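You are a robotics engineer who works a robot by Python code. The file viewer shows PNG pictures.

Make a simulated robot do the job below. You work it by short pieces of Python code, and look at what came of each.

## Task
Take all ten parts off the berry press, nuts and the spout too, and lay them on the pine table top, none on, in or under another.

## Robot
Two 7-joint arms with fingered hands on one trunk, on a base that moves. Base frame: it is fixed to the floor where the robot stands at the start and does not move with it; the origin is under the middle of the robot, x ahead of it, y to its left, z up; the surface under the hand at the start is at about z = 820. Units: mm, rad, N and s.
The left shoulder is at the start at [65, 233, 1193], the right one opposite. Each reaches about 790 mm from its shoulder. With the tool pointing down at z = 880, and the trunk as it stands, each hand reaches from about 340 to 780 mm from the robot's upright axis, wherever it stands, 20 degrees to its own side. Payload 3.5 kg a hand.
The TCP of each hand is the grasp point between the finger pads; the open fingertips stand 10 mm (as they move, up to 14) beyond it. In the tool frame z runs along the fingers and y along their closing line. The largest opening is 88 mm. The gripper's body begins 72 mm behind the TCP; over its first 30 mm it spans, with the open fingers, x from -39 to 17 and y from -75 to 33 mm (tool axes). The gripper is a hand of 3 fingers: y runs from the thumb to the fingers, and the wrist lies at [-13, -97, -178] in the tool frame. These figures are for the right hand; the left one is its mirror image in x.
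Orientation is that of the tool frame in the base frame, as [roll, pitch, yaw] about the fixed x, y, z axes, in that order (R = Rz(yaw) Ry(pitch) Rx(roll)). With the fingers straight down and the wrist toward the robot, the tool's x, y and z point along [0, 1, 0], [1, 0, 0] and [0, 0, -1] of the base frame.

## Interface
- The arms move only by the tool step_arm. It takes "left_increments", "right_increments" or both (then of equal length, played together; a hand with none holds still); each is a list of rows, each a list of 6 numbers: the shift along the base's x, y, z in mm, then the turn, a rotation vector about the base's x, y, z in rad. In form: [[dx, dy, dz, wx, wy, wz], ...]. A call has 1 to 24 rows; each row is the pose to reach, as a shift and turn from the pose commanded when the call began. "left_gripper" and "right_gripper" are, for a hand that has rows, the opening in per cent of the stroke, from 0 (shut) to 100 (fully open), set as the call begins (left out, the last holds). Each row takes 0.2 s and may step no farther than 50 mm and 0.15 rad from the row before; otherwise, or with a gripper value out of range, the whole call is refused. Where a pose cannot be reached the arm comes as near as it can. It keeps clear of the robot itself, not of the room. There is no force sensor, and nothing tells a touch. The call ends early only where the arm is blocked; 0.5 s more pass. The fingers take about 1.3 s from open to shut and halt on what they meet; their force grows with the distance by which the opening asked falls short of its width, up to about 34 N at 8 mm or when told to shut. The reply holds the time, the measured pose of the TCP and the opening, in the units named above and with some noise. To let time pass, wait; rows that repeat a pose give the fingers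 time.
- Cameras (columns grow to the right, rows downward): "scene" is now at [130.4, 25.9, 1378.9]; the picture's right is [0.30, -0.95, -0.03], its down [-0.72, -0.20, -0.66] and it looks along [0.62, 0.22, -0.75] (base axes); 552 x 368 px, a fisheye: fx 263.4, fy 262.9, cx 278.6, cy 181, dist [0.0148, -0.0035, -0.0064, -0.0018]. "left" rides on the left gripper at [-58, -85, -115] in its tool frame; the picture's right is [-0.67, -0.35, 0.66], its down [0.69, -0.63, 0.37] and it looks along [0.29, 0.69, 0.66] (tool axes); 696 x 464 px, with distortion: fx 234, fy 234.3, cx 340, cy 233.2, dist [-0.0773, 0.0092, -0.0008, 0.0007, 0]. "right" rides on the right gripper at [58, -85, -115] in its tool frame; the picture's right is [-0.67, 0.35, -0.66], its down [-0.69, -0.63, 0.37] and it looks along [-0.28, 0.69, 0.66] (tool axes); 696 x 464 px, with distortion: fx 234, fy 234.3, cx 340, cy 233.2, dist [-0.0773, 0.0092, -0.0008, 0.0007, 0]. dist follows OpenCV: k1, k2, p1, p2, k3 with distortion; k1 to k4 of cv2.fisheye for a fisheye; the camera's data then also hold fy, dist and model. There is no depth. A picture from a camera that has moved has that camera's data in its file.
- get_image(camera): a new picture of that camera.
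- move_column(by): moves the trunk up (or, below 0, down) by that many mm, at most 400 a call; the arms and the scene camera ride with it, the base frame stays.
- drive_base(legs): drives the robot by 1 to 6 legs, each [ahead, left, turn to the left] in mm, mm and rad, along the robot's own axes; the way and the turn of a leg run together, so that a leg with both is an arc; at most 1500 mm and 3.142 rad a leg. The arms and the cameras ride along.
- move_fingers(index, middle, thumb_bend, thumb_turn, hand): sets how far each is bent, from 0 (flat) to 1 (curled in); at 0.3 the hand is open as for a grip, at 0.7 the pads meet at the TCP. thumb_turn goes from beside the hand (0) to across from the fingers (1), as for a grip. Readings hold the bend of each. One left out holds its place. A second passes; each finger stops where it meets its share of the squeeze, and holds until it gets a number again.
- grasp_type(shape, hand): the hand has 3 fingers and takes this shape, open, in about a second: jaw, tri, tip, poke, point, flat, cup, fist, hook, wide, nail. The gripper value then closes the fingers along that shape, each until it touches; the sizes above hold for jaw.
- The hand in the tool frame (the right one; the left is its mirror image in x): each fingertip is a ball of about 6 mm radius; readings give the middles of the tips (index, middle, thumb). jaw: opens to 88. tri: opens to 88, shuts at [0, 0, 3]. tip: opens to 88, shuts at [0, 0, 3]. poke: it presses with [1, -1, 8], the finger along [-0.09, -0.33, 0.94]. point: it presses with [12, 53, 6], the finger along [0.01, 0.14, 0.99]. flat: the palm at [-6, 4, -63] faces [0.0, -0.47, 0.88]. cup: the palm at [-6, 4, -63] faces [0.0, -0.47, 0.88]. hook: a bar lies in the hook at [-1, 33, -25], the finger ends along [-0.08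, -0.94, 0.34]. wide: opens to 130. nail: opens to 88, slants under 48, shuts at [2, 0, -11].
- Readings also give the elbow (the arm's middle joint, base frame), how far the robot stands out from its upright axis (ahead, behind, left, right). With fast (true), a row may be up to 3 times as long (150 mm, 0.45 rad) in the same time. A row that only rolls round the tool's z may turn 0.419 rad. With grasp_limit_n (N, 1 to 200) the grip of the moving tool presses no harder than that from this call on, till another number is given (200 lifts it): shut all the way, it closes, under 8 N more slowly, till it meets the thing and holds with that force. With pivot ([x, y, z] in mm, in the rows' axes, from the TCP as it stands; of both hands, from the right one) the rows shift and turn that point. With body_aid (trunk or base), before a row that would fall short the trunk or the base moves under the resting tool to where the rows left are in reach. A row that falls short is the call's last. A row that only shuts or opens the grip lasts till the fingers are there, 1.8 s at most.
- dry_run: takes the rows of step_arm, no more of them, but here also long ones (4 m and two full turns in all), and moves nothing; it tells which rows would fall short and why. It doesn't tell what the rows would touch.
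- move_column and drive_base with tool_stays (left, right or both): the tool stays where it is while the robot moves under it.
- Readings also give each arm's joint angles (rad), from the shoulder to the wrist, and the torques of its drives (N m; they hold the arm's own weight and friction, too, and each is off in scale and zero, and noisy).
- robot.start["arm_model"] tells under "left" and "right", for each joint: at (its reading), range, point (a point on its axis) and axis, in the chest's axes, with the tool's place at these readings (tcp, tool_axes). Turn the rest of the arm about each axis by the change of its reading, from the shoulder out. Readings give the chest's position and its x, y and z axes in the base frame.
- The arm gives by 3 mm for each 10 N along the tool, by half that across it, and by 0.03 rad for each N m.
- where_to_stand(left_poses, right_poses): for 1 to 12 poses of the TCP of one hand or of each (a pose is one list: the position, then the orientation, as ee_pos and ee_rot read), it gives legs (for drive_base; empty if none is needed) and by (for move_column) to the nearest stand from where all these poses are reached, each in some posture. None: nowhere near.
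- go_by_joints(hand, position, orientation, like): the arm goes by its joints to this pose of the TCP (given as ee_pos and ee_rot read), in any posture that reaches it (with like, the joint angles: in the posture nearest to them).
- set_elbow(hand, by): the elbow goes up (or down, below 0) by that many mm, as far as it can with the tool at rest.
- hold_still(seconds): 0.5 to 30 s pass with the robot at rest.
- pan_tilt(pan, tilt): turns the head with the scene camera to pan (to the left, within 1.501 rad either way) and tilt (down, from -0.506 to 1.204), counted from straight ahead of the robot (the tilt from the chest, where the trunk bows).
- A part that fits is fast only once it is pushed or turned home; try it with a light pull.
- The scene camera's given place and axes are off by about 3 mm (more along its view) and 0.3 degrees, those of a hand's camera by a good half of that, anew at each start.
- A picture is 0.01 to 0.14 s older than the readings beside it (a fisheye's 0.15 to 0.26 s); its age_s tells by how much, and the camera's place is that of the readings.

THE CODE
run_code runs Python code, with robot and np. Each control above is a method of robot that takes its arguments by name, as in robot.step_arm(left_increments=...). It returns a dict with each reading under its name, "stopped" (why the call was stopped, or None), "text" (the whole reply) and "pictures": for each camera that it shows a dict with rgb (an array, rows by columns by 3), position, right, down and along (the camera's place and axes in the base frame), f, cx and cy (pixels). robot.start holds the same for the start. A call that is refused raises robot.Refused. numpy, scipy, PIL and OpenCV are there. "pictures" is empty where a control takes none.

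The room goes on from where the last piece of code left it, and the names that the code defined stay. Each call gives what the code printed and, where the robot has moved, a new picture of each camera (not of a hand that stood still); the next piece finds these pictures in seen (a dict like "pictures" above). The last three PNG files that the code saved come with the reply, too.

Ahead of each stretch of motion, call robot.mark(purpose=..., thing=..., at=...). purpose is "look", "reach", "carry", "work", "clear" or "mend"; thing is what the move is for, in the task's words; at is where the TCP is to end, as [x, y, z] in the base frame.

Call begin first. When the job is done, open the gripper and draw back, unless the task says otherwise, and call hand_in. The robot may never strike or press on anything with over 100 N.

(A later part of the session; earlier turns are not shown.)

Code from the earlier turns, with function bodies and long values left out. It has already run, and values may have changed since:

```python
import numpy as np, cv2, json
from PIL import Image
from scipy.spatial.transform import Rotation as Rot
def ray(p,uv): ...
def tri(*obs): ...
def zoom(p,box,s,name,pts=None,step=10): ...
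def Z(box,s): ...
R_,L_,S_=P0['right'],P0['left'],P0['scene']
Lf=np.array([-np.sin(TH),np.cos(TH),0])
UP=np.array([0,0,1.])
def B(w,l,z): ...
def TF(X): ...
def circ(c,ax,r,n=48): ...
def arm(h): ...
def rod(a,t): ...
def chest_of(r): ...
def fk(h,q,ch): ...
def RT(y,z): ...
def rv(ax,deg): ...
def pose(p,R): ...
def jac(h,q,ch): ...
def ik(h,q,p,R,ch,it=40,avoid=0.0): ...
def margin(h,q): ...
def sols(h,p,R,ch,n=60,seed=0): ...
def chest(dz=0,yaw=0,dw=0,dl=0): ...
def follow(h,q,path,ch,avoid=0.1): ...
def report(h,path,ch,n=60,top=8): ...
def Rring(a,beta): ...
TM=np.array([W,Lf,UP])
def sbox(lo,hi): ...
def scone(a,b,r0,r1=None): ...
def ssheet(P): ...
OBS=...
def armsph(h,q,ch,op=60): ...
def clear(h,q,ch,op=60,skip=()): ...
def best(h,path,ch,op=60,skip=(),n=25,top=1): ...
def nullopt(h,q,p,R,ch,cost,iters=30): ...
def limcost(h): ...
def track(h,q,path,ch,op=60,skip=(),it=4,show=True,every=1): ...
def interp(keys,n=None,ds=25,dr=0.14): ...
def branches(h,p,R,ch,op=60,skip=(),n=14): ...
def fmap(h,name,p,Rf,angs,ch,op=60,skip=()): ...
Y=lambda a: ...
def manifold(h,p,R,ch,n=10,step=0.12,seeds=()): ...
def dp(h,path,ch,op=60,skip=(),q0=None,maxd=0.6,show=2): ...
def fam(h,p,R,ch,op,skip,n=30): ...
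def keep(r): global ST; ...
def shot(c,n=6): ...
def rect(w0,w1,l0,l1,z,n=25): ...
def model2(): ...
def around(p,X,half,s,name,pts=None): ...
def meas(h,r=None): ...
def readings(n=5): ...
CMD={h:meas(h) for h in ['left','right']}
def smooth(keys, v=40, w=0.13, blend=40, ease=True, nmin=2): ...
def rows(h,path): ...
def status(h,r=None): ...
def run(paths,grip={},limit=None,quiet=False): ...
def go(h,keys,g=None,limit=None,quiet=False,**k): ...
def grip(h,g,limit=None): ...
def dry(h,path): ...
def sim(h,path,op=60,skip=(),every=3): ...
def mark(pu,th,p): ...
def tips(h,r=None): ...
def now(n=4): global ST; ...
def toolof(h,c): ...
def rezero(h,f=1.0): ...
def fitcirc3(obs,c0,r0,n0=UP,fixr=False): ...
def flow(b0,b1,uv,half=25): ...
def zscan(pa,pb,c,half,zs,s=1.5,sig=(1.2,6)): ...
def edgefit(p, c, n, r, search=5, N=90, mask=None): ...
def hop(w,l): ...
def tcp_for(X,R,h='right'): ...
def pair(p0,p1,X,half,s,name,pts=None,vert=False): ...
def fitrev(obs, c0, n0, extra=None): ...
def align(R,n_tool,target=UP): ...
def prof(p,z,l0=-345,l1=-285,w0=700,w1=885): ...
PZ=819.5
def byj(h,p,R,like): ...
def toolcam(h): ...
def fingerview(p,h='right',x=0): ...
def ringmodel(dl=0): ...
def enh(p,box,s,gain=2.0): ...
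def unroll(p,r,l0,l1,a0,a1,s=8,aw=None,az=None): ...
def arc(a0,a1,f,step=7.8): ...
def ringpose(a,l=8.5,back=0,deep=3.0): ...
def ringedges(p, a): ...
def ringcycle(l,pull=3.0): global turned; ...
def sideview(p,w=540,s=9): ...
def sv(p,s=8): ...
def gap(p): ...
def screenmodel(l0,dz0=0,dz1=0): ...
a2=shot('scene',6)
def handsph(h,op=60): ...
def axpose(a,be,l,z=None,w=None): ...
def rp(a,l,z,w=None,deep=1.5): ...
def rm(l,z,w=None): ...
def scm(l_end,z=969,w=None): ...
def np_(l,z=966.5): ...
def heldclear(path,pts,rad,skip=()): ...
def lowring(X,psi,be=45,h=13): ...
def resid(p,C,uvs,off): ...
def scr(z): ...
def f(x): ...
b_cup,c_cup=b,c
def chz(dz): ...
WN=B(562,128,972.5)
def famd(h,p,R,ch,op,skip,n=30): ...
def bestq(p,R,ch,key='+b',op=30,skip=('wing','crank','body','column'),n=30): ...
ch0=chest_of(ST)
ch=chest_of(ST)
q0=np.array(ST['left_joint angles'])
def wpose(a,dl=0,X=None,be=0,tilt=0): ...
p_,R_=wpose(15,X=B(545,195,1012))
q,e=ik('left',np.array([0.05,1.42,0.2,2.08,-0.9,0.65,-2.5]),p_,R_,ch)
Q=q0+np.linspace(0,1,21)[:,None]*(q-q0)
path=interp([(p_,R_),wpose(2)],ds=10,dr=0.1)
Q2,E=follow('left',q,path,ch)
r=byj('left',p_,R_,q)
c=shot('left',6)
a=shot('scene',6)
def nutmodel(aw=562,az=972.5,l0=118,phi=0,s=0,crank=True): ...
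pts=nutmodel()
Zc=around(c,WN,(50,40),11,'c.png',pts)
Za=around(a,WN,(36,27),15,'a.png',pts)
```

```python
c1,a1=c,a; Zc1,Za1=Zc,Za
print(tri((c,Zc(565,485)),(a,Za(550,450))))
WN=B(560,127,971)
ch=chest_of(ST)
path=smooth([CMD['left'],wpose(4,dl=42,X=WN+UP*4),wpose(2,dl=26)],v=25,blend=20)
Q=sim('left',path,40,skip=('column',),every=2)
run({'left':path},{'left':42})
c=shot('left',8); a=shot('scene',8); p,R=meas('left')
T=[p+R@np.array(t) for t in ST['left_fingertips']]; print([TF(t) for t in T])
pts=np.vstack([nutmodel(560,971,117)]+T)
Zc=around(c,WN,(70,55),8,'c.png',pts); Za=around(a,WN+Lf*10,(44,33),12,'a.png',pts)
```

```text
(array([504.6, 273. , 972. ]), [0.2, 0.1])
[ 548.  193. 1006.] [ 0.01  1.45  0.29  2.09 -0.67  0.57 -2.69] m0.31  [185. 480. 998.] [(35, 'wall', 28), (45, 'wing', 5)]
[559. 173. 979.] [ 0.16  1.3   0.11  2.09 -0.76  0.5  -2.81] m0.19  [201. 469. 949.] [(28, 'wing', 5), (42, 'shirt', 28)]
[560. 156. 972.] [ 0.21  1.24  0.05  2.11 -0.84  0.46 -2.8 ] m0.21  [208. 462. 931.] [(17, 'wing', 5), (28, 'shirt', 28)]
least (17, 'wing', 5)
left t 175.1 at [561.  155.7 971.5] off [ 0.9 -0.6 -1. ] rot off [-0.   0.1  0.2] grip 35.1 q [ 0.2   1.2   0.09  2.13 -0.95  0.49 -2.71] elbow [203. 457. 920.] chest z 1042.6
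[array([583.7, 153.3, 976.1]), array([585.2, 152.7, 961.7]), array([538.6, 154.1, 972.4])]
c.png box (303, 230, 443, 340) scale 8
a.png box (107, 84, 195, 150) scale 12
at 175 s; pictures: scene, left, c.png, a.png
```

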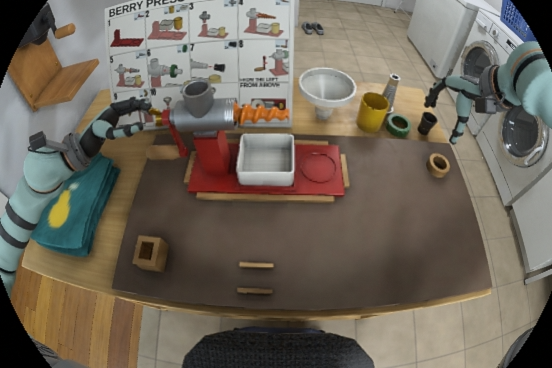

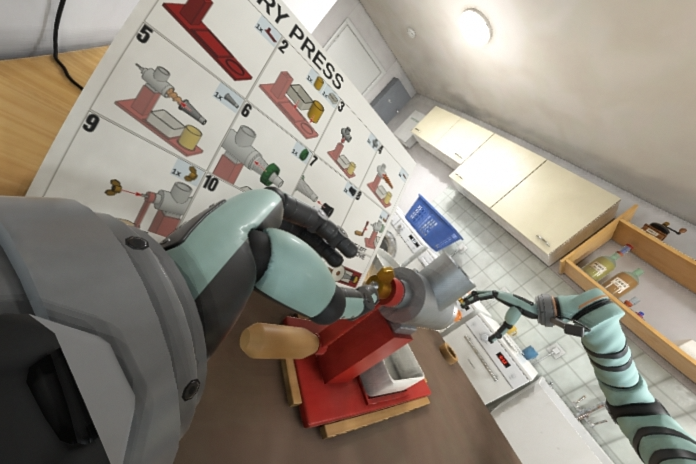

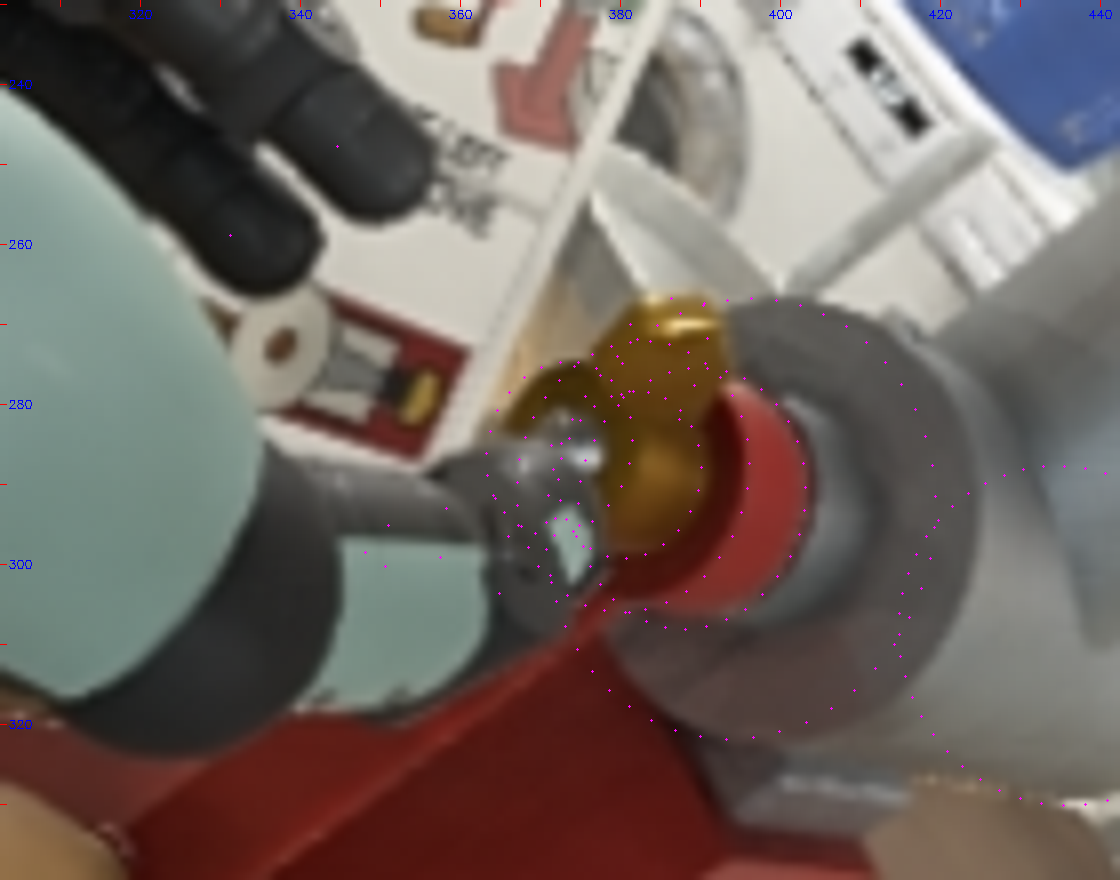

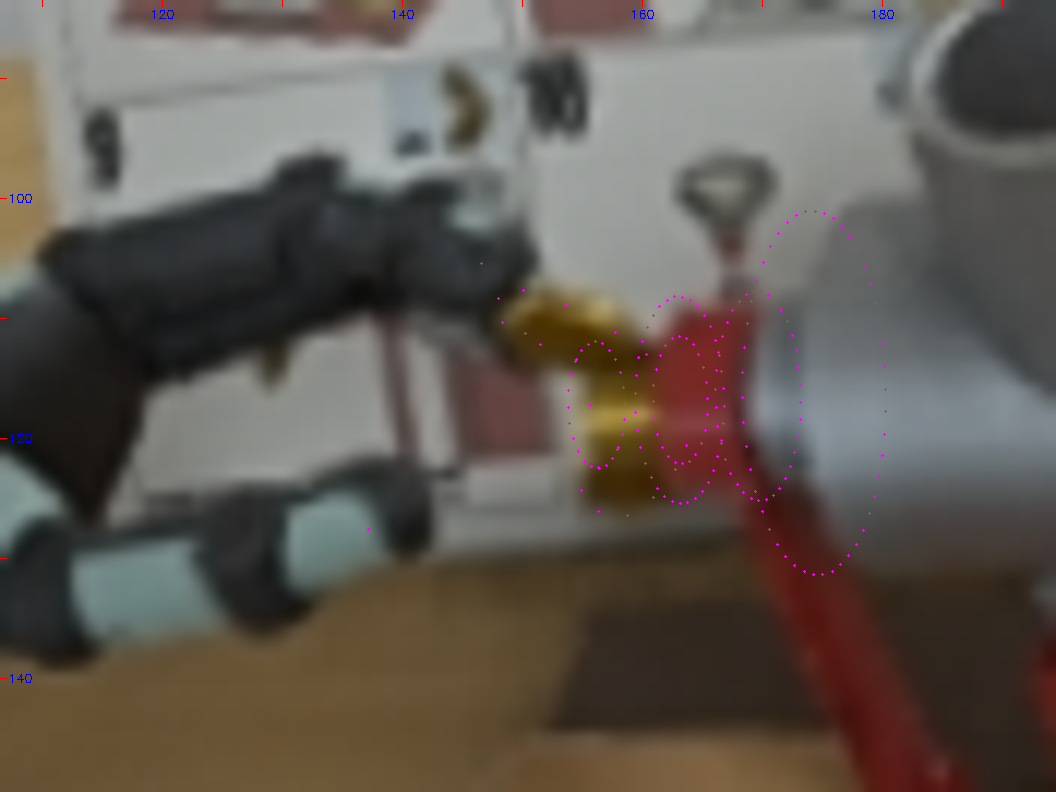

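```python
WN=B(560,128,971.5)
off=meas('left')[0]-CMD['left'][0]
p_,R_=wpose(2); go('left',[(p_-off*0.5,R_)],v=12)
grip('left',0,25)
c=shot('left',6); a=shot('scene',6); p,R=meas('left')
T=[p+R@np.array(t) for t in ST['left_fingertips']]; print(ST['left_fingertips'],[TF(t) for t in T],ST['left_joint torques'])
pts=np.vstack([nutmodel(560,971.3,117)]+T)
Zc=around(c,WN,(70,55),8,'c.png',pts); Za=around(a,WN+Lf*10,(44,33),12,'a.png',pts)
ch=chest_of(ST); Q=sim('left',[wpose(x) for x in range(2,171,8)],20,skip=('wing','body','column','crank'),every=3)
```

```text
left t 176.3 at [559.5 131.7 973.2] off [-0.1  0.1 -0.3] rot off [-0.   0.1  0.2] grip 37.0 q [ 0.26  1.24 -0.01  2.17 -0.98  0.37 -2.61] elbow [216. 460. 929.] chest z 1042.7
left t 178.0 at [559.4 131.7 973.3] off [-0.2  0.1 -0.2] rot off [-0.   0.1  0.2] grip 8.7 q [ 0.26  1.24 -0.01  2.17 -0.98  0.37 -2.61] elbow [218. 458. 928.] chest z 1042.7
[[-4.5, 6.8, 2.5], [8.9, 9.9, 2.3], [-0.7, -12.2, 2.1]] [array([566.4, 129.2, 977.5]), array([569. , 129.4, 964. ]), array([547.2, 129.5, 974.4])] [6.73, 8.65, 4.75, 1.06, 0.09, -0.33, -0.06]
c.png box (281, 222, 421, 332) scale 8
a.png box (107, 84, 195, 150) scale 12
[560. 131. 973.] [ 0.27  1.22 -0.02  2.15 -0.99  0.4  -2.63] m0.36  [219. 455. 925.] [(26, 'shirt', 28), (59, 'table', 26)]
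[561. 131. 973.] [ 0.36  1.54 -0.15  2.16 -0.91  0.4  -2.19] m0.35  [ 232.  473. 1017.] [(46, 'wall', 27), (80, 'shirt', 19)]
[561. 131. 972.] [ 0.65  1.67 -0.39  2.11 -0.91  0.65 -1.87] m0.41  [ 251.  468. 1063.] [(37, 'wall', 26), (79, 'switch', 28)]
[561. 131. 972.] [ 0.92  1.62 -0.57  1.99 -1.02  1.05 -1.62] m0.52  [ 278.  460. 1062.] [(23, 'wall', 26), (67, 'switch', 28)]
[562. 131. 971.] [ 1.1   1.52 -0.7   1.83 -1.08  1.43 -1.45] m0.68  [ 311.  448. 1052.] [(14, 'wall', 36), (50, 'switch', 27)]
[561. 131. 971.] [ 1.22  1.41 -0.82  1.66 -1.09  1.76 -1.32] m0.86  [ 342.  431. 1042.] [(10, 'wall', 36), (37, 'ghandle', 30)]
[561. 131. 970.] [ 1.29  1.31 -0.92  1.5  -1.06  2.03 -1.18] m0.83  [ 367.  415. 1031.] [(21, 'wall', 36), (24, 'ghandle', 30)]
[560. 131. 970.] [ 1.3   1.23 -0.99  1.38 -0.97  2.22 -1.01] m0.65  [ 382.  401. 1018.] [(6, 'grinder', 29), (33, 'sheet', 20)]
least (6, 'grinder', 29)
at 178 s; pictures: scene, left, c.png, a.png
```

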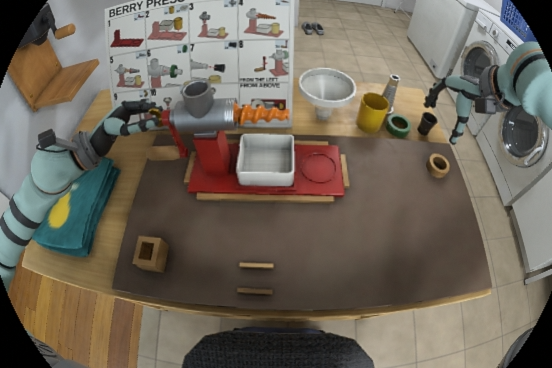

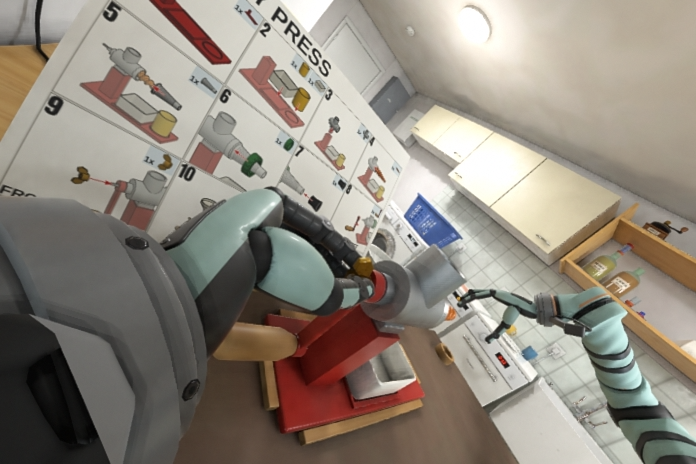

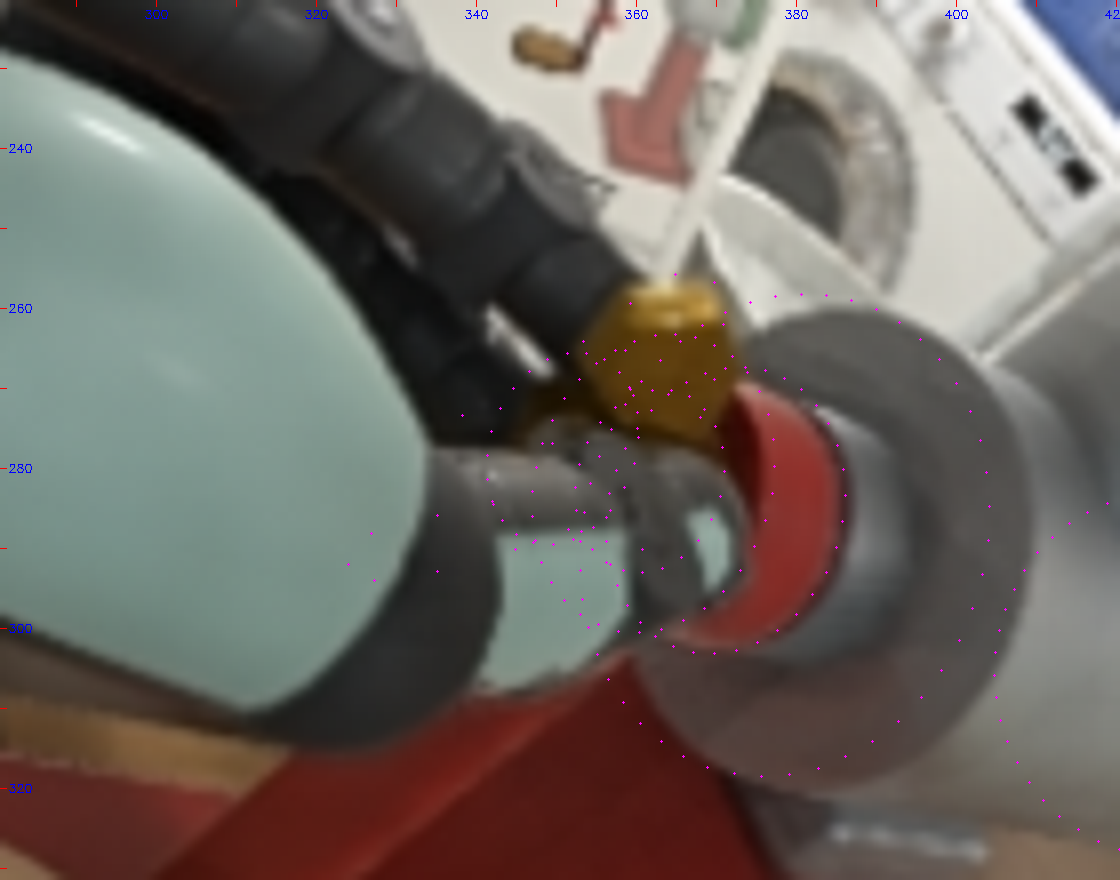

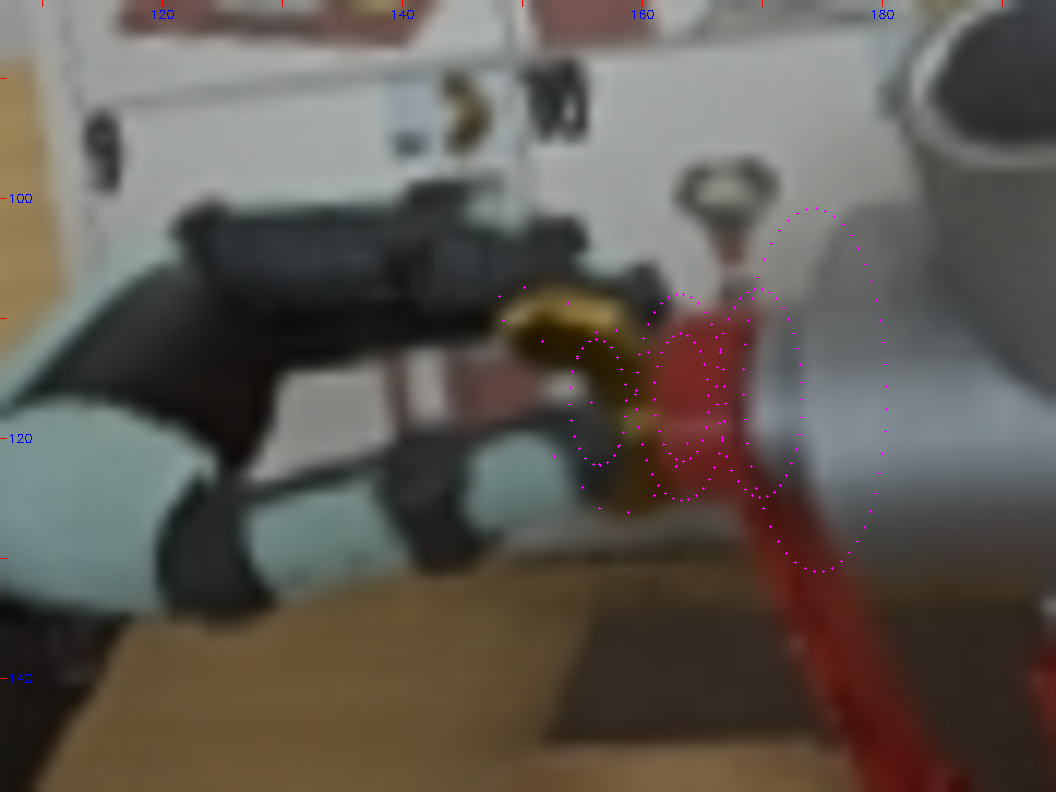

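```python
z1_=zoom(c_cup,(220,340,480,464),4,'c.png'); z2_=zoom(a,(0,60,130,330),4,'a.png')
print(TF(c_cup['position']),TF(a['position']))
import inspect; print(OBS['wall'].__closure__[0].cell_contents,OBS['wall'].__closure__[1].cell_contents, [x.cell_contents for x in OBS['grinder'].__closure__])
pts=np.array([B(372,503,z) for z in range(0,1300,40)]+[B(w_,503,PZ) for w_ in range(372,860,30)]+[B(372,l_,0) for l_ in range(503,700,20)])
zoom(c_cup,(220,340,480,464),4,'c.png',pts); zoom(a,(0,60,130,330),4,'a.png',pts)
```

```text
[ 380.3  139.4 1406.8] [ 289.   -61.5 1222.8]
Traceback (most recent call last):
  File "code123", line 3, in <module>
    import inspect; print(OBS['wall'].__closure__[0].cell_contents,OBS['wall'].__closure__[1].cell_contents, [x.cell_contents for x in OBS['grinder'].__closure__])
                                                                                                                                       ^^^^^^^^^^^^^^^^^^^^^^^^^^
TypeError: 'NoneType' object is not iterable
at 178 s; pictures: c.png, a.png
```

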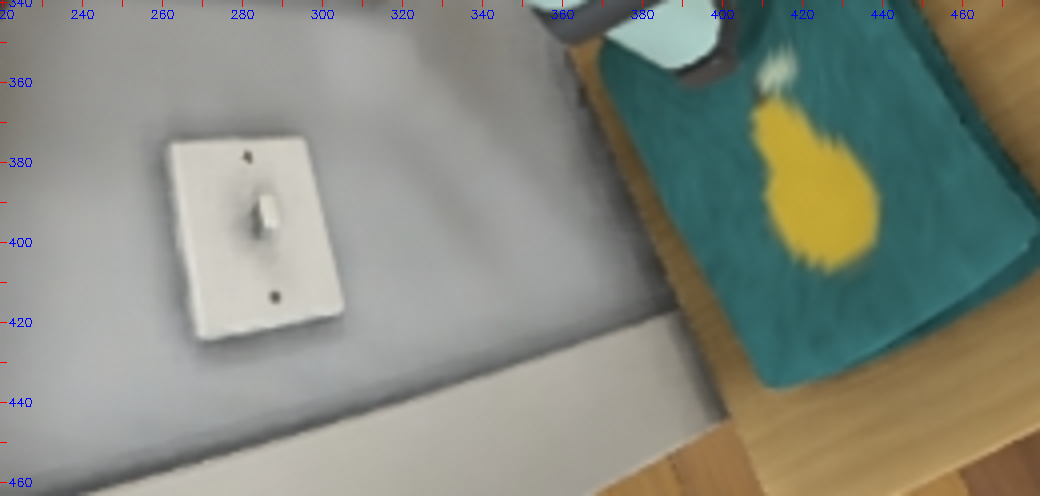

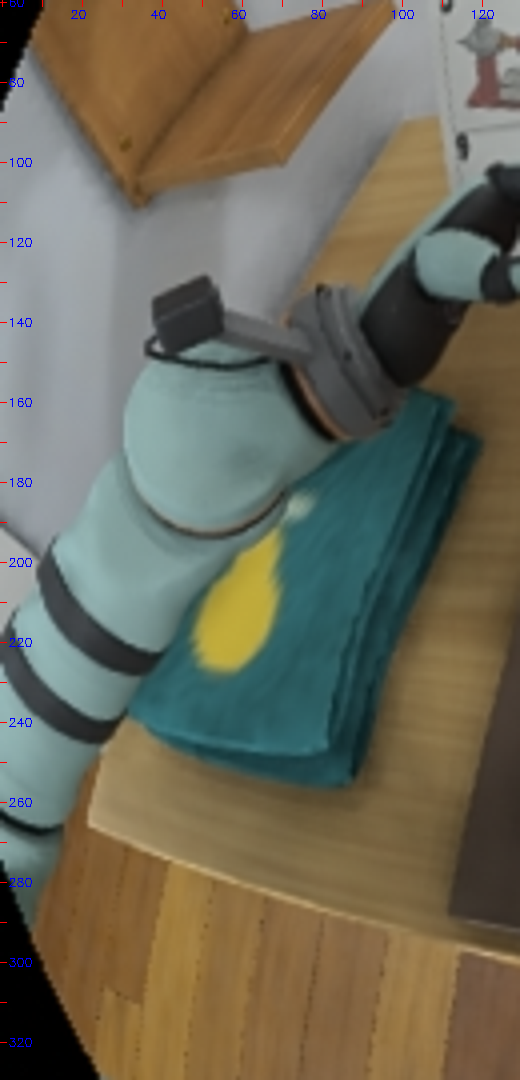

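```python
Zq=Z((220,340),4)
def bear(p,uv):
    r=TM@ray(p,uv); o=TF(p['position']); return o[:2],r[:2]/np.linalg.norm(r[:2])
for nm,uvs in (('casing/wall',[(95,492),(400,400),(675,312)]),('opening',[(595,495),(722,420)])):
    for uv in uvs:
        o,d=bear(c_cup,Zq(*uv)); print(nm,[ (o+d*(l_-o[1])/d[1]).round() for l_ in (490,503,530)])
pics=[k for k,v in globals().items() if isinstance(v,dict) and 'rgb' in v and 'position' in v]
print([(k,TF(globals()[k]['position']).round().tolist()) for k in pics])
```

```text
casing/wall [array([427., 490.]), array([428., 503.]), array([432., 530.])]
casing/wall [array([428., 490.]), array([429., 503.]), array([433., 530.])]
casing/wall [array([426., 490.]), array([428., 503.]), array([432., 530.])]
opening [array([371., 490.]), array([371., 503.]), array([370., 530.])]
opening [array([374., 490.]), array([373., 503.]), array([373., 530.])]
[('v', [352.0, 109.0, 1408.0]), ('c', [476.0, 245.0, 1034.0]), ('L_', [352.0, 109.0, 1408.0]), ('S_', [133.0, -10.0, 1379.0]), ('a', [289.0, -62.0, 1223.0]), ('b', [497.0, -288.0, 1191.0]), ('Lq', [352.0, 109.0, 1407.0]), ('Sq', [133.0, -13.0, 1377.0]), ('a0', [209.0, -60.0, 1376.0]), ('a1', [290.0, -61.0, 1222.0]), ('b0', [466.0, -43.0, 1089.0]), ('bS', [555.0, -249.0, 1097.0]), ('b1', [466.0, -57.0, 1087.0]), ('b2', [617.0, -189.0, 997.0]), ('tc', [33.0, -98.0, -117.0]), ('c1', [478.0, 312.0, 1092.0]), ('bL', [408.0, -31.0, 963.0]), ('b3', [410.0, -36.0, 940.0]), ('b4', [409.0, -36.0, 941.0]), ('c4', [381.0, 140.0, 1406.0]), ('a4', [206.0, -59.0, 1378.0]), ('a2', [207.0, -60.0, 1378.0]), ('b_cup', [461.0, -90.0, 1056.0]), ('c_cup', [380.0, 139.0, 1407.0])]
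at 178 s; pictures: none, as the robot has not moved
```

```python
def casing(l_): return np.array([B(372,l_,z) for z in range(700,1300,25)]+[B(428+(l_-503)*0.14,l_,z) for z in range(700,1300,25)])
ims=[]
for p_,box in ((S_,(0,120,150,330)),(a2,(0,120,150,330))):
    zoom(p_,box,4,'tmp.png',casing(503)); ims.append(np.array(Image.open('tmp.png')))
Image.fromarray(np.hstack(ims)).save('a.png')
```

```text
at 178 s; pictures: tmp.png, a.png
```

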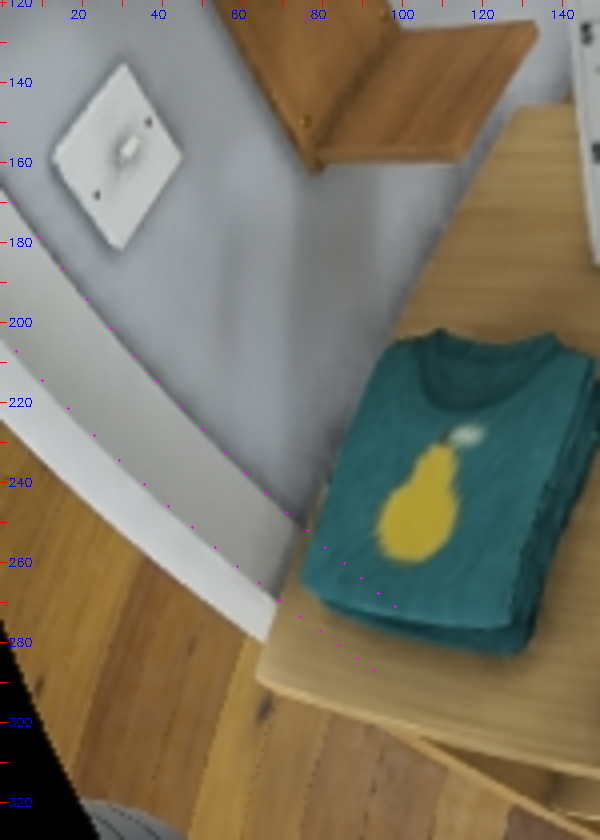

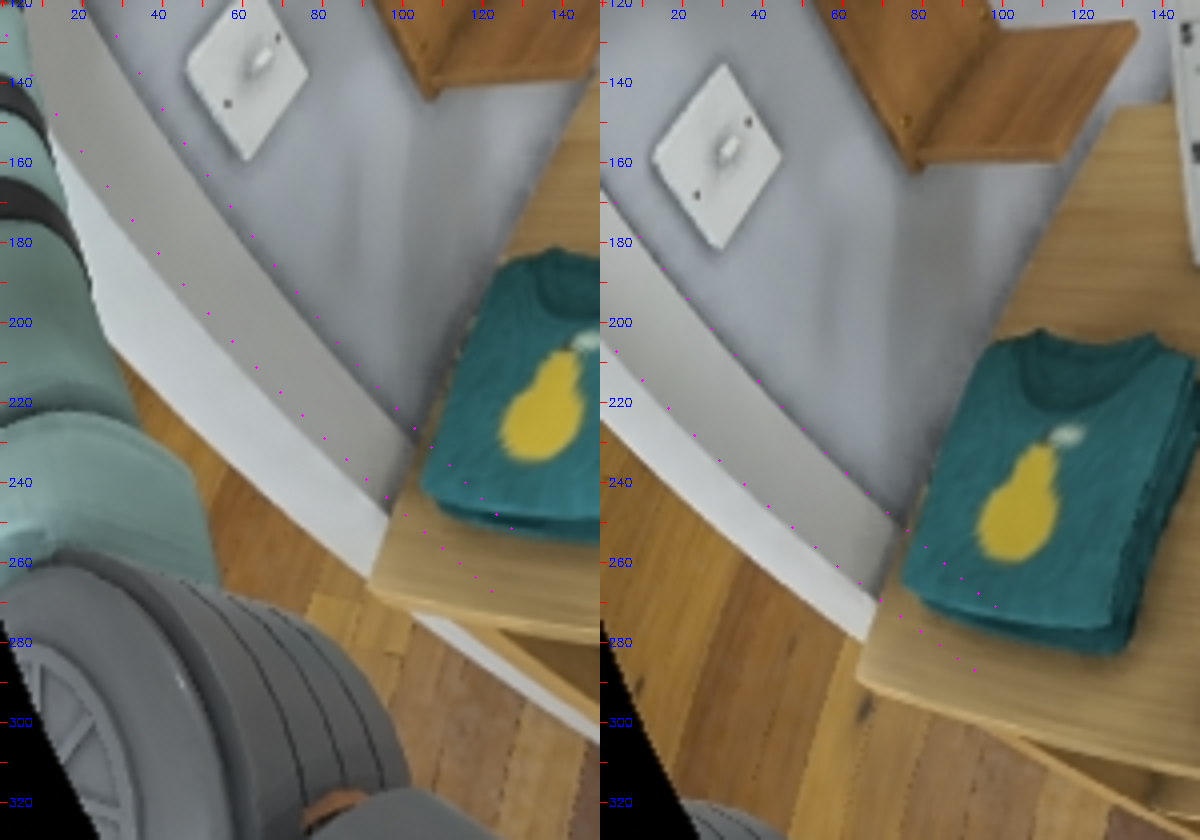

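```python
a_before=a
OFF=CMD['left'][0]-wpose(2)[0]
def wp(a_,dl=0): p_,R_=wpose(a_,dl); return p_+OFF,R_
mark('work','wing nut',wp(170)[0])
run({'left':[wp(x) for x in (5,11,19,27,35,41,44)]})
c=shot('left',6); a=shot('scene',6); p,R=meas('left')
T=[p+R@np.array(t) for t in ST['left_fingertips']]; print(ST['left_fingertips'],ST['left_joint torques'])
pts=np.vstack([nutmodel(560,971.3,117,phi=42)]+T)
Zc=around(c,WN,(70,55),8,'c.png',pts); Za=around(a,WN-UP*25,(60,45),9,'a.png',pts)
```

```text
left t 180.1 at [563.6 129.9 972.8] off [ 3.  -1.7 -0.3] rot off [-0.  -0.1  0.2] grip 3.7 q [ 0.56  1.69 -0.32  2.15 -0.85  0.54 -1.96] elbow [ 242.  474. 1063.] chest z 1042.8
[[-3.9, 3.4, 2.5], [12.7, 6.5, 2.0], [-4.5, -4.8, 1.2]] [7.46, 9.31, 3.62, 1.05, -0.01, 0.79, -0.31]
c.png box (280, 224, 420, 334) scale 8
a.png box (101, 83, 221, 173) scale 9
at 180 s; pictures: scene, left, c.png, a.png
```

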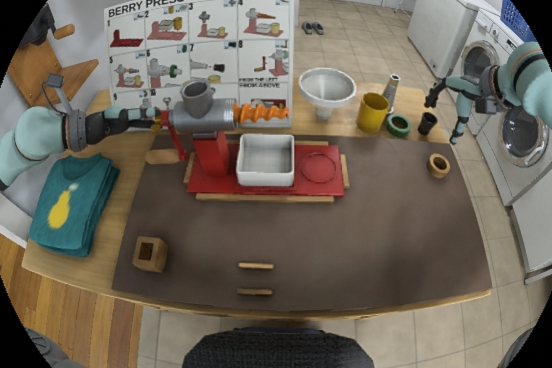

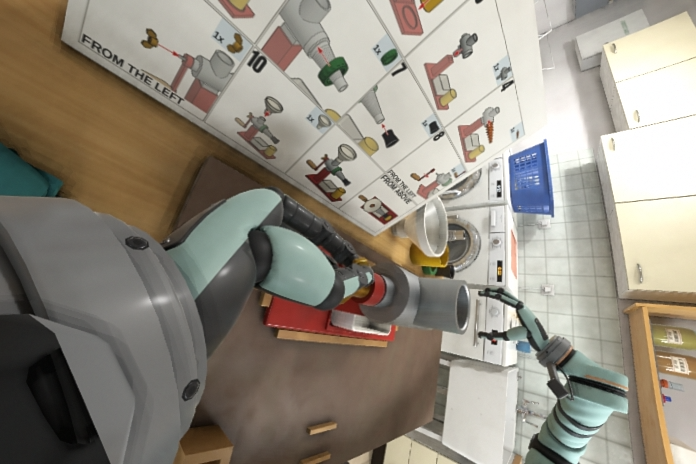

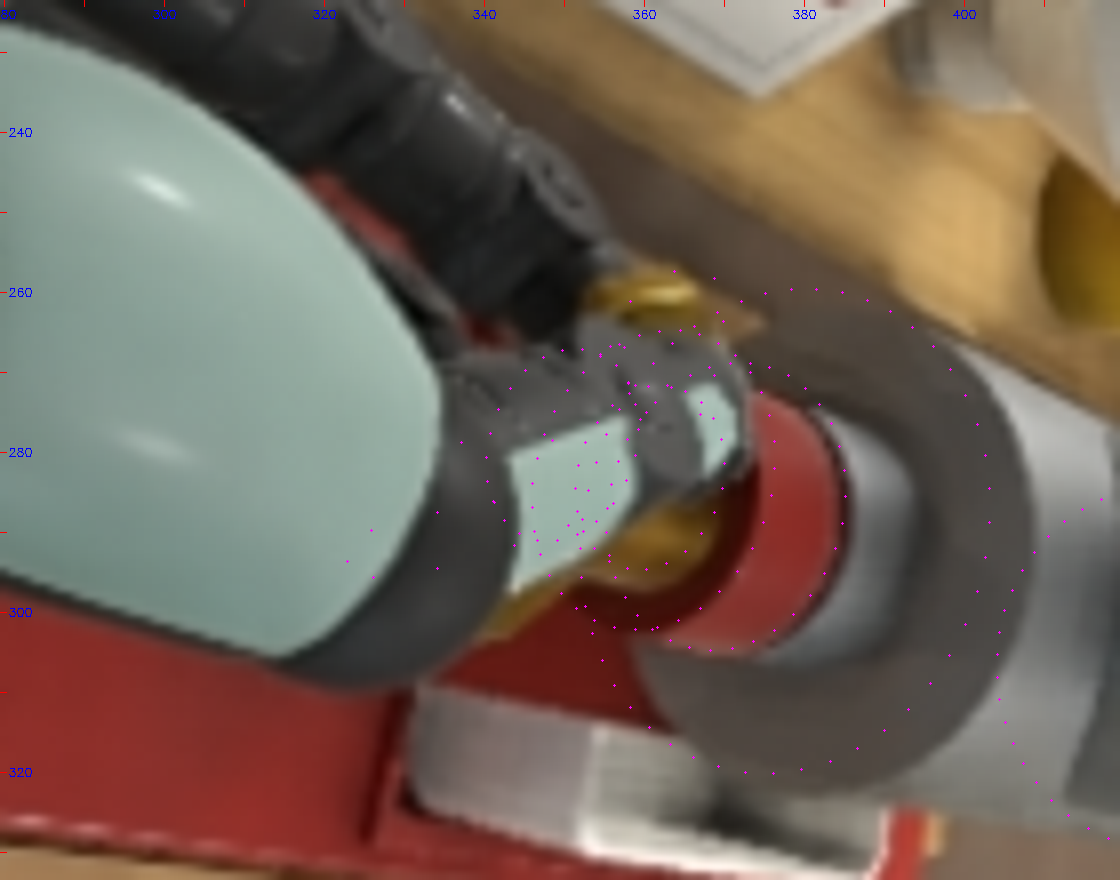

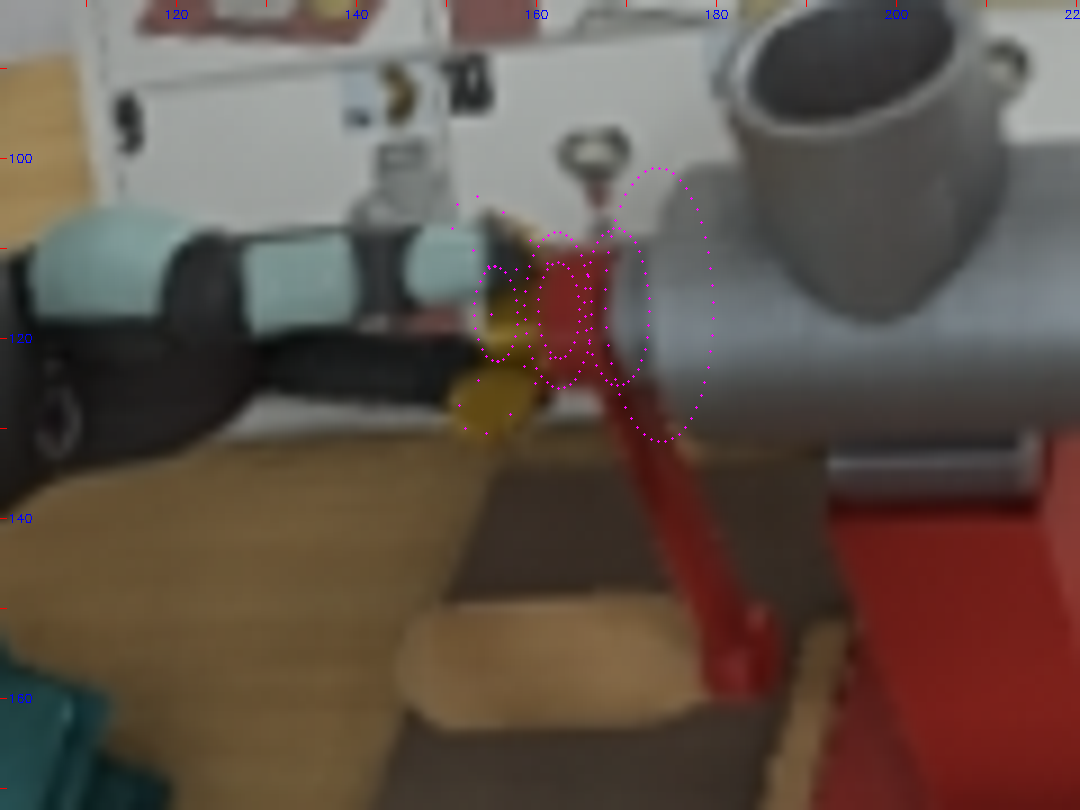

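```python
chn=chest_of(ST); qn=np.array(ST['left_joint angles'])
print('elbow fk',TF(fk('left',qn,chn)[2][3]),TF(ST['left_elbow']))
def stand(dw=0,dl=0,dz=0,yaw=0):
    base=np.array([86.2,-38.0,0]); f=dz/129.
    P=chn[0]+(ch0[0]-B(0,0,0)-chn[0])*0+ (np.array([92,-36.8,1175])-chn[0])*f
    Rc=Rot.from_rotvec(Rot.from_matrix(ch0[1]@chn[1].T).as_rotvec()*f).as_matrix()@chn[1]
    Rz=rv(UP,yaw); return base+Rz@(P-base)+B(dw,dl,0),Rz@Rc
for o in [(0,0,0,0),(0,-40,0,0),(-20,-40,0,0),(-30,0,0,0),(0,0,40,0),(0,0,80,0),(0,-40,40,0),(0,-70,0,0),(-30,-30,0,0)]:
    cs=stand(*o); q,e=ik('left',qn,*wp(44),cs)
    Qa,Ea=follow('left',q,[wp(x) for x in range(44,173,8)],cs); Qb,Eb=follow('left',Qa[-1],[wp(x) for x in range(172,-5,-8)],cs)
    Q=np.vstack([Qa,Qb]); mins={}
    for x in Q:
        for d,k,i in clear('left',x,cs,30,('wing','body','column','crank')): mins[k]=min(mins.get(k,999),d)
    print(o,'margin',round(min(margin('left',x).min() for x in Q),2),'err',round(max(Ea.max(),Eb.max()),4),{k:v for k,v in mins.items() if v<40},Qb[-1].round(2))
```

```text
elbow fk [ 246.5  469.3 1066.2] [ 242.5  473.6 1063. ]
(0, 0, 0, 0) margin 0.2 err 0.0001 {'wall': 7, 'shirt': 12, 'sheet': 33, 'grinder': 5, 'ghandle': 24} [ 0.26  1.15  0.01  2.15 -0.95  0.41 -2.8 ]
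(0, -40, 0, 0) margin 0.0 err 0.0001 {'shirt': 15, 'sheet': 33, 'grinder': 11, 'ghandle': 24} [ 0.17  1.16  0.12  2.07 -0.8   0.56 -3.  ]
(-20, -40, 0, 0) margin 0.0 err 0.0001 {'shirt': 14, 'sheet': 33, 'grinder': 12, 'ghandle': 24} [ 0.26  1.15  0.06  2.   -0.81  0.57 -3.  ]
(-30, 0, 0, 0) margin 0.2 err 0.0001 {'wall': 23, 'shirt': 10, 'sheet': 33, 'grinder': 9, 'ghandle': 24} [ 0.38  1.12 -0.06  2.05 -0.98  0.45 -2.8 ]
(0, 0, 40, 0) margin 0.07 err 0.0001 {'wall': 15, 'shirt': 15, 'sheet': 33, 'grinder': 9, 'ghandle': 24} [ 0.25  1.   -0.07  2.04 -1.02  0.51 -2.93]
(0, 0, 80, 0) margin 0.0 err 0.004 {'wall': 23, 'shirt': 12, 'sheet': 33, 'grinder': 12, 'ghandle': 24} [ 0.22  0.77 -0.04  1.91 -1.24  0.71 -3.  ]
(0, -40, 40, 0) margin 0.0 err 0.0004 {'shirt': 11, 'sheet': 33, 'grinder': 12, 'ghandle': 24} [ 0.19  0.94  0.08  1.97 -1.06  0.71 -3.  ]
(0, -70, 0, 0) margin 0.0 err 0.6603 {'shirt': 8, 'table': 39, 'sheet': 33, 'grinder': 12, 'ghandle': 24} [ 0.15  1.08  0.23  2.   -0.91  0.73 -3.  ]
(-30, -30, 0, 0) margin 0.04 err 0.0001 {'shirt': 13, 'sheet': 33, 'grinder': 12, 'ghandle': 24} [ 0.32  1.14  0.01  1.99 -0.85  0.55 -2.96]
at 180 s; pictures: none, as the robot has not moved
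```

```python
r=keep(robot.drive_base(legs=[[-35,-10,0]],tool_stays='left')); print(r['stopped'],r['text'][-420:])
status('left'); print(ST['left_fingertips'],ST['left_joint torques'])
CMD['right']=meas('right'); status('right')
c=shot('left',6); a=shot('scene',6); p,R=meas('left')
pts=nutmodel(560,971.3,117,phi=42)
Zc=around(c,WN,(70,55),8,'c.png',pts); Za=around(a,WN-UP*25,(60,45),9,'a.png',pts)
```

```text
None 152, 1.801, -1.525, 1.244]
right_joint torques: [7.69, 6.8, 6.37, -0.3, -0.14, 0.22, 0.01]
right_elbow: [414.0, -486.6, 1076.0]
trunk travel left (down, up): [-129.0, 326.0]
robot x, y, heading: [51.7, -56.5, 0.268]
stands out: [585.0, 255.0, 594.0, 574.0]
chest position: [109.4, -43.7, 1043.5]
chest axes: [[0.9262, 0.2531, -0.2795], [-0.2638, 0.9646, -0.0004], [0.2695, 0.0741, 0.9601]]
head pan, tilt: [0.028, 0.719]
left t 181.5 at [563.2 131.3 974.8] off [ 2.7 -0.2  1.7] rot off [-0.2 -0.1  0.2] grip 4.4 q [ 0.73  1.59 -0.43  2.   -0.96  0.67 -1.96] elbow [ 233.  455. 1039.] chest z 1043.5
[[-6.1, 1.2, 1.2], [9.8, 7.5, 2.8], [-2.2, -7.1, 1.0]] [6.14, 8.54, 2.93, 1.78, -0.12, 0.98, -0.46]
right t 181.5 at [ 555.7 -340.2  954.4] off [0. 0. 0.] rot off [0. 0. 0.] grip 72.6 q [ 1.23  1.56 -0.61  2.15  1.8  -1.52  1.24] elbow [ 269. -580. 1076.] chest z 1043.5
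c.png box (277, 225, 417, 335) scale 8
a.png box (102, 68, 222, 158) scale 9
at 182 s; pictures: scene, right, c.png, a.png
```

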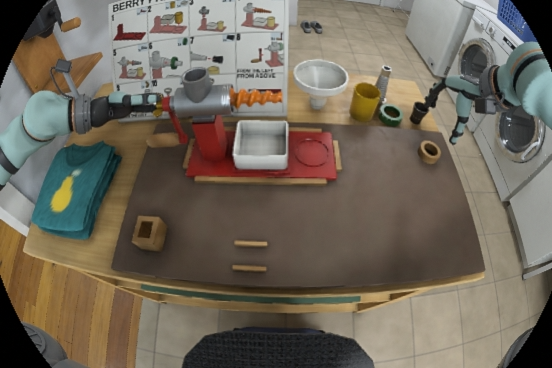

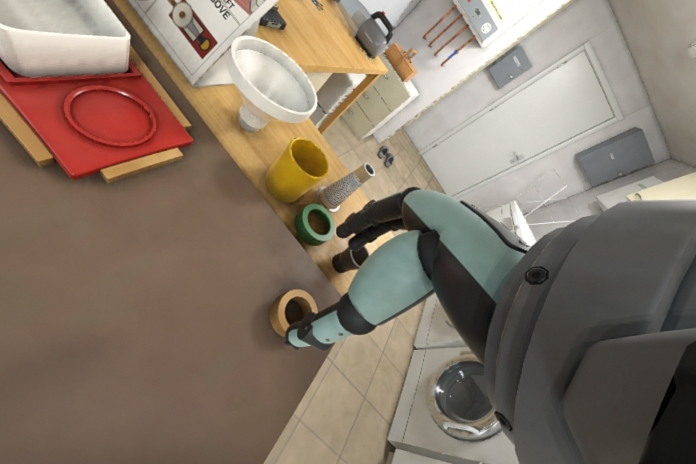

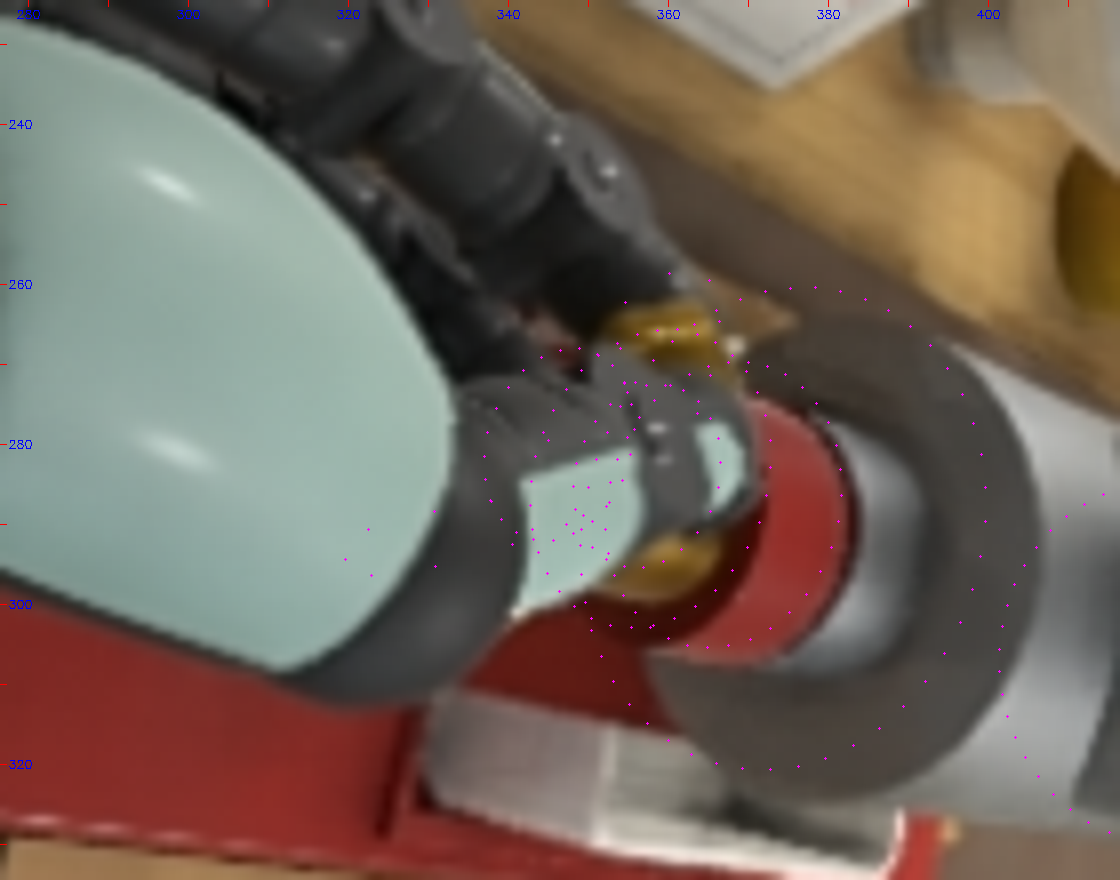

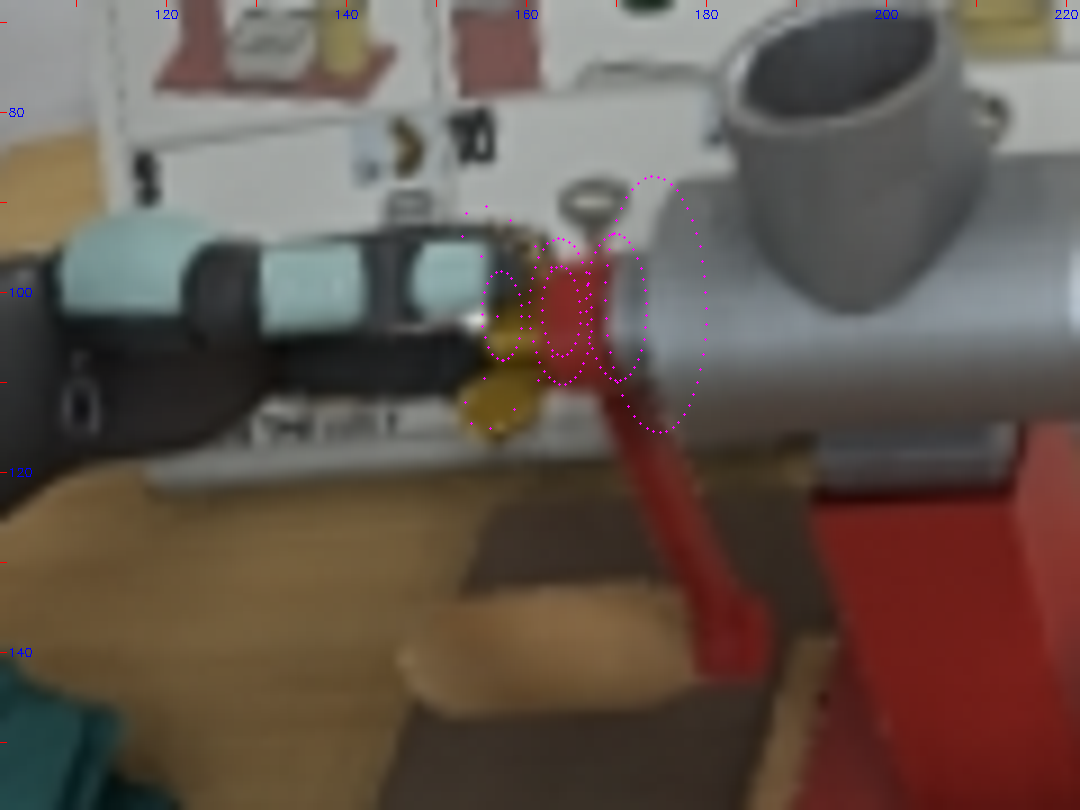

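```python
rezero('left',0.6)
ch=chest_of(ST); p0,R0=CMD['left']; d0=p0-wp(44)[0]
angs=[48,56,68,82,96,110,124,138,150,160,166,169]
path=[(wp(x,dl=(x-44)/180*1.0)[0]+d0*max(0,1-(x-44)/40),wp(x)[1]) for x in angs]
Q=sim('left',path,20,skip=('wing','body','column','crank'),every=3)
run({'left':path})
c=shot('left',6); a=shot('scene',6); p,R=meas('left')
print(ST['left_fingertips'],ST['left_joint torques'])
pts=nutmodel(560,971,117,phi=167)
Zc=around(c,WN,(70,55),8,'c.png',pts); Za=around(a,WN-UP*25,(60,45),9,'a.png',pts)
```

```text
[562. 132. 974.] [ 0.77  1.58 -0.47  1.98 -0.97  0.74 -1.92] m0.54  [ 240.  454. 1044.] [(52, 'wall', 26), (87, 'switch', 28)]
[561. 132. 972.] [ 1.1   1.52 -0.71  1.79 -1.08  1.27 -1.62] m0.72  [ 279.  438. 1051.] [(37, 'wall', 26), (72, 'switch', 28)]
[561. 132. 971.] [ 1.34  1.34 -0.92  1.47 -1.14  1.9  -1.41] m0.97  [ 334.  406. 1044.] [(35, 'ghandle', 30), (36, 'wall', 36)]
[560. 132. 971.] [ 1.41  1.19 -1.08  1.21 -1.11  2.32 -1.25] m0.54  [ 368.  376. 1030.] [(19, 'grinder', 30), (32, 'ghandle', 30)]
[560. 132. 970.] [ 1.41  1.16 -1.11  1.17 -1.09  2.4  -1.19] m0.46  [ 373.  371. 1025.] [(13, 'grinder', 29), (34, 'sheet', 20)]
least (13, 'grinder', 29)
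left t 184.2 at [559.5 134.9 969.8] off [-0.4  2.6 -0.7] rot off [ 0.5 -0.3 -0.4] grip 3.0 q [ 1.39  1.16 -1.05  1.19 -1.11  2.4  -1.16] elbow [ 368.  375. 1022.] chest z 1042.8
[[-4.4, -3.5, -1.3], [9.4, 9.9, 3.4], [7.3, -5.4, 0.7]] [25.14, 6.22, 7.46, -0.2, 1.78, 1.24, -0.32]
c.png box (283, 224, 423, 334) scale 8
a.png box (102, 68, 222, 158) scale 9
at 184 s; pictures: scene, left, c.png, a.png
```

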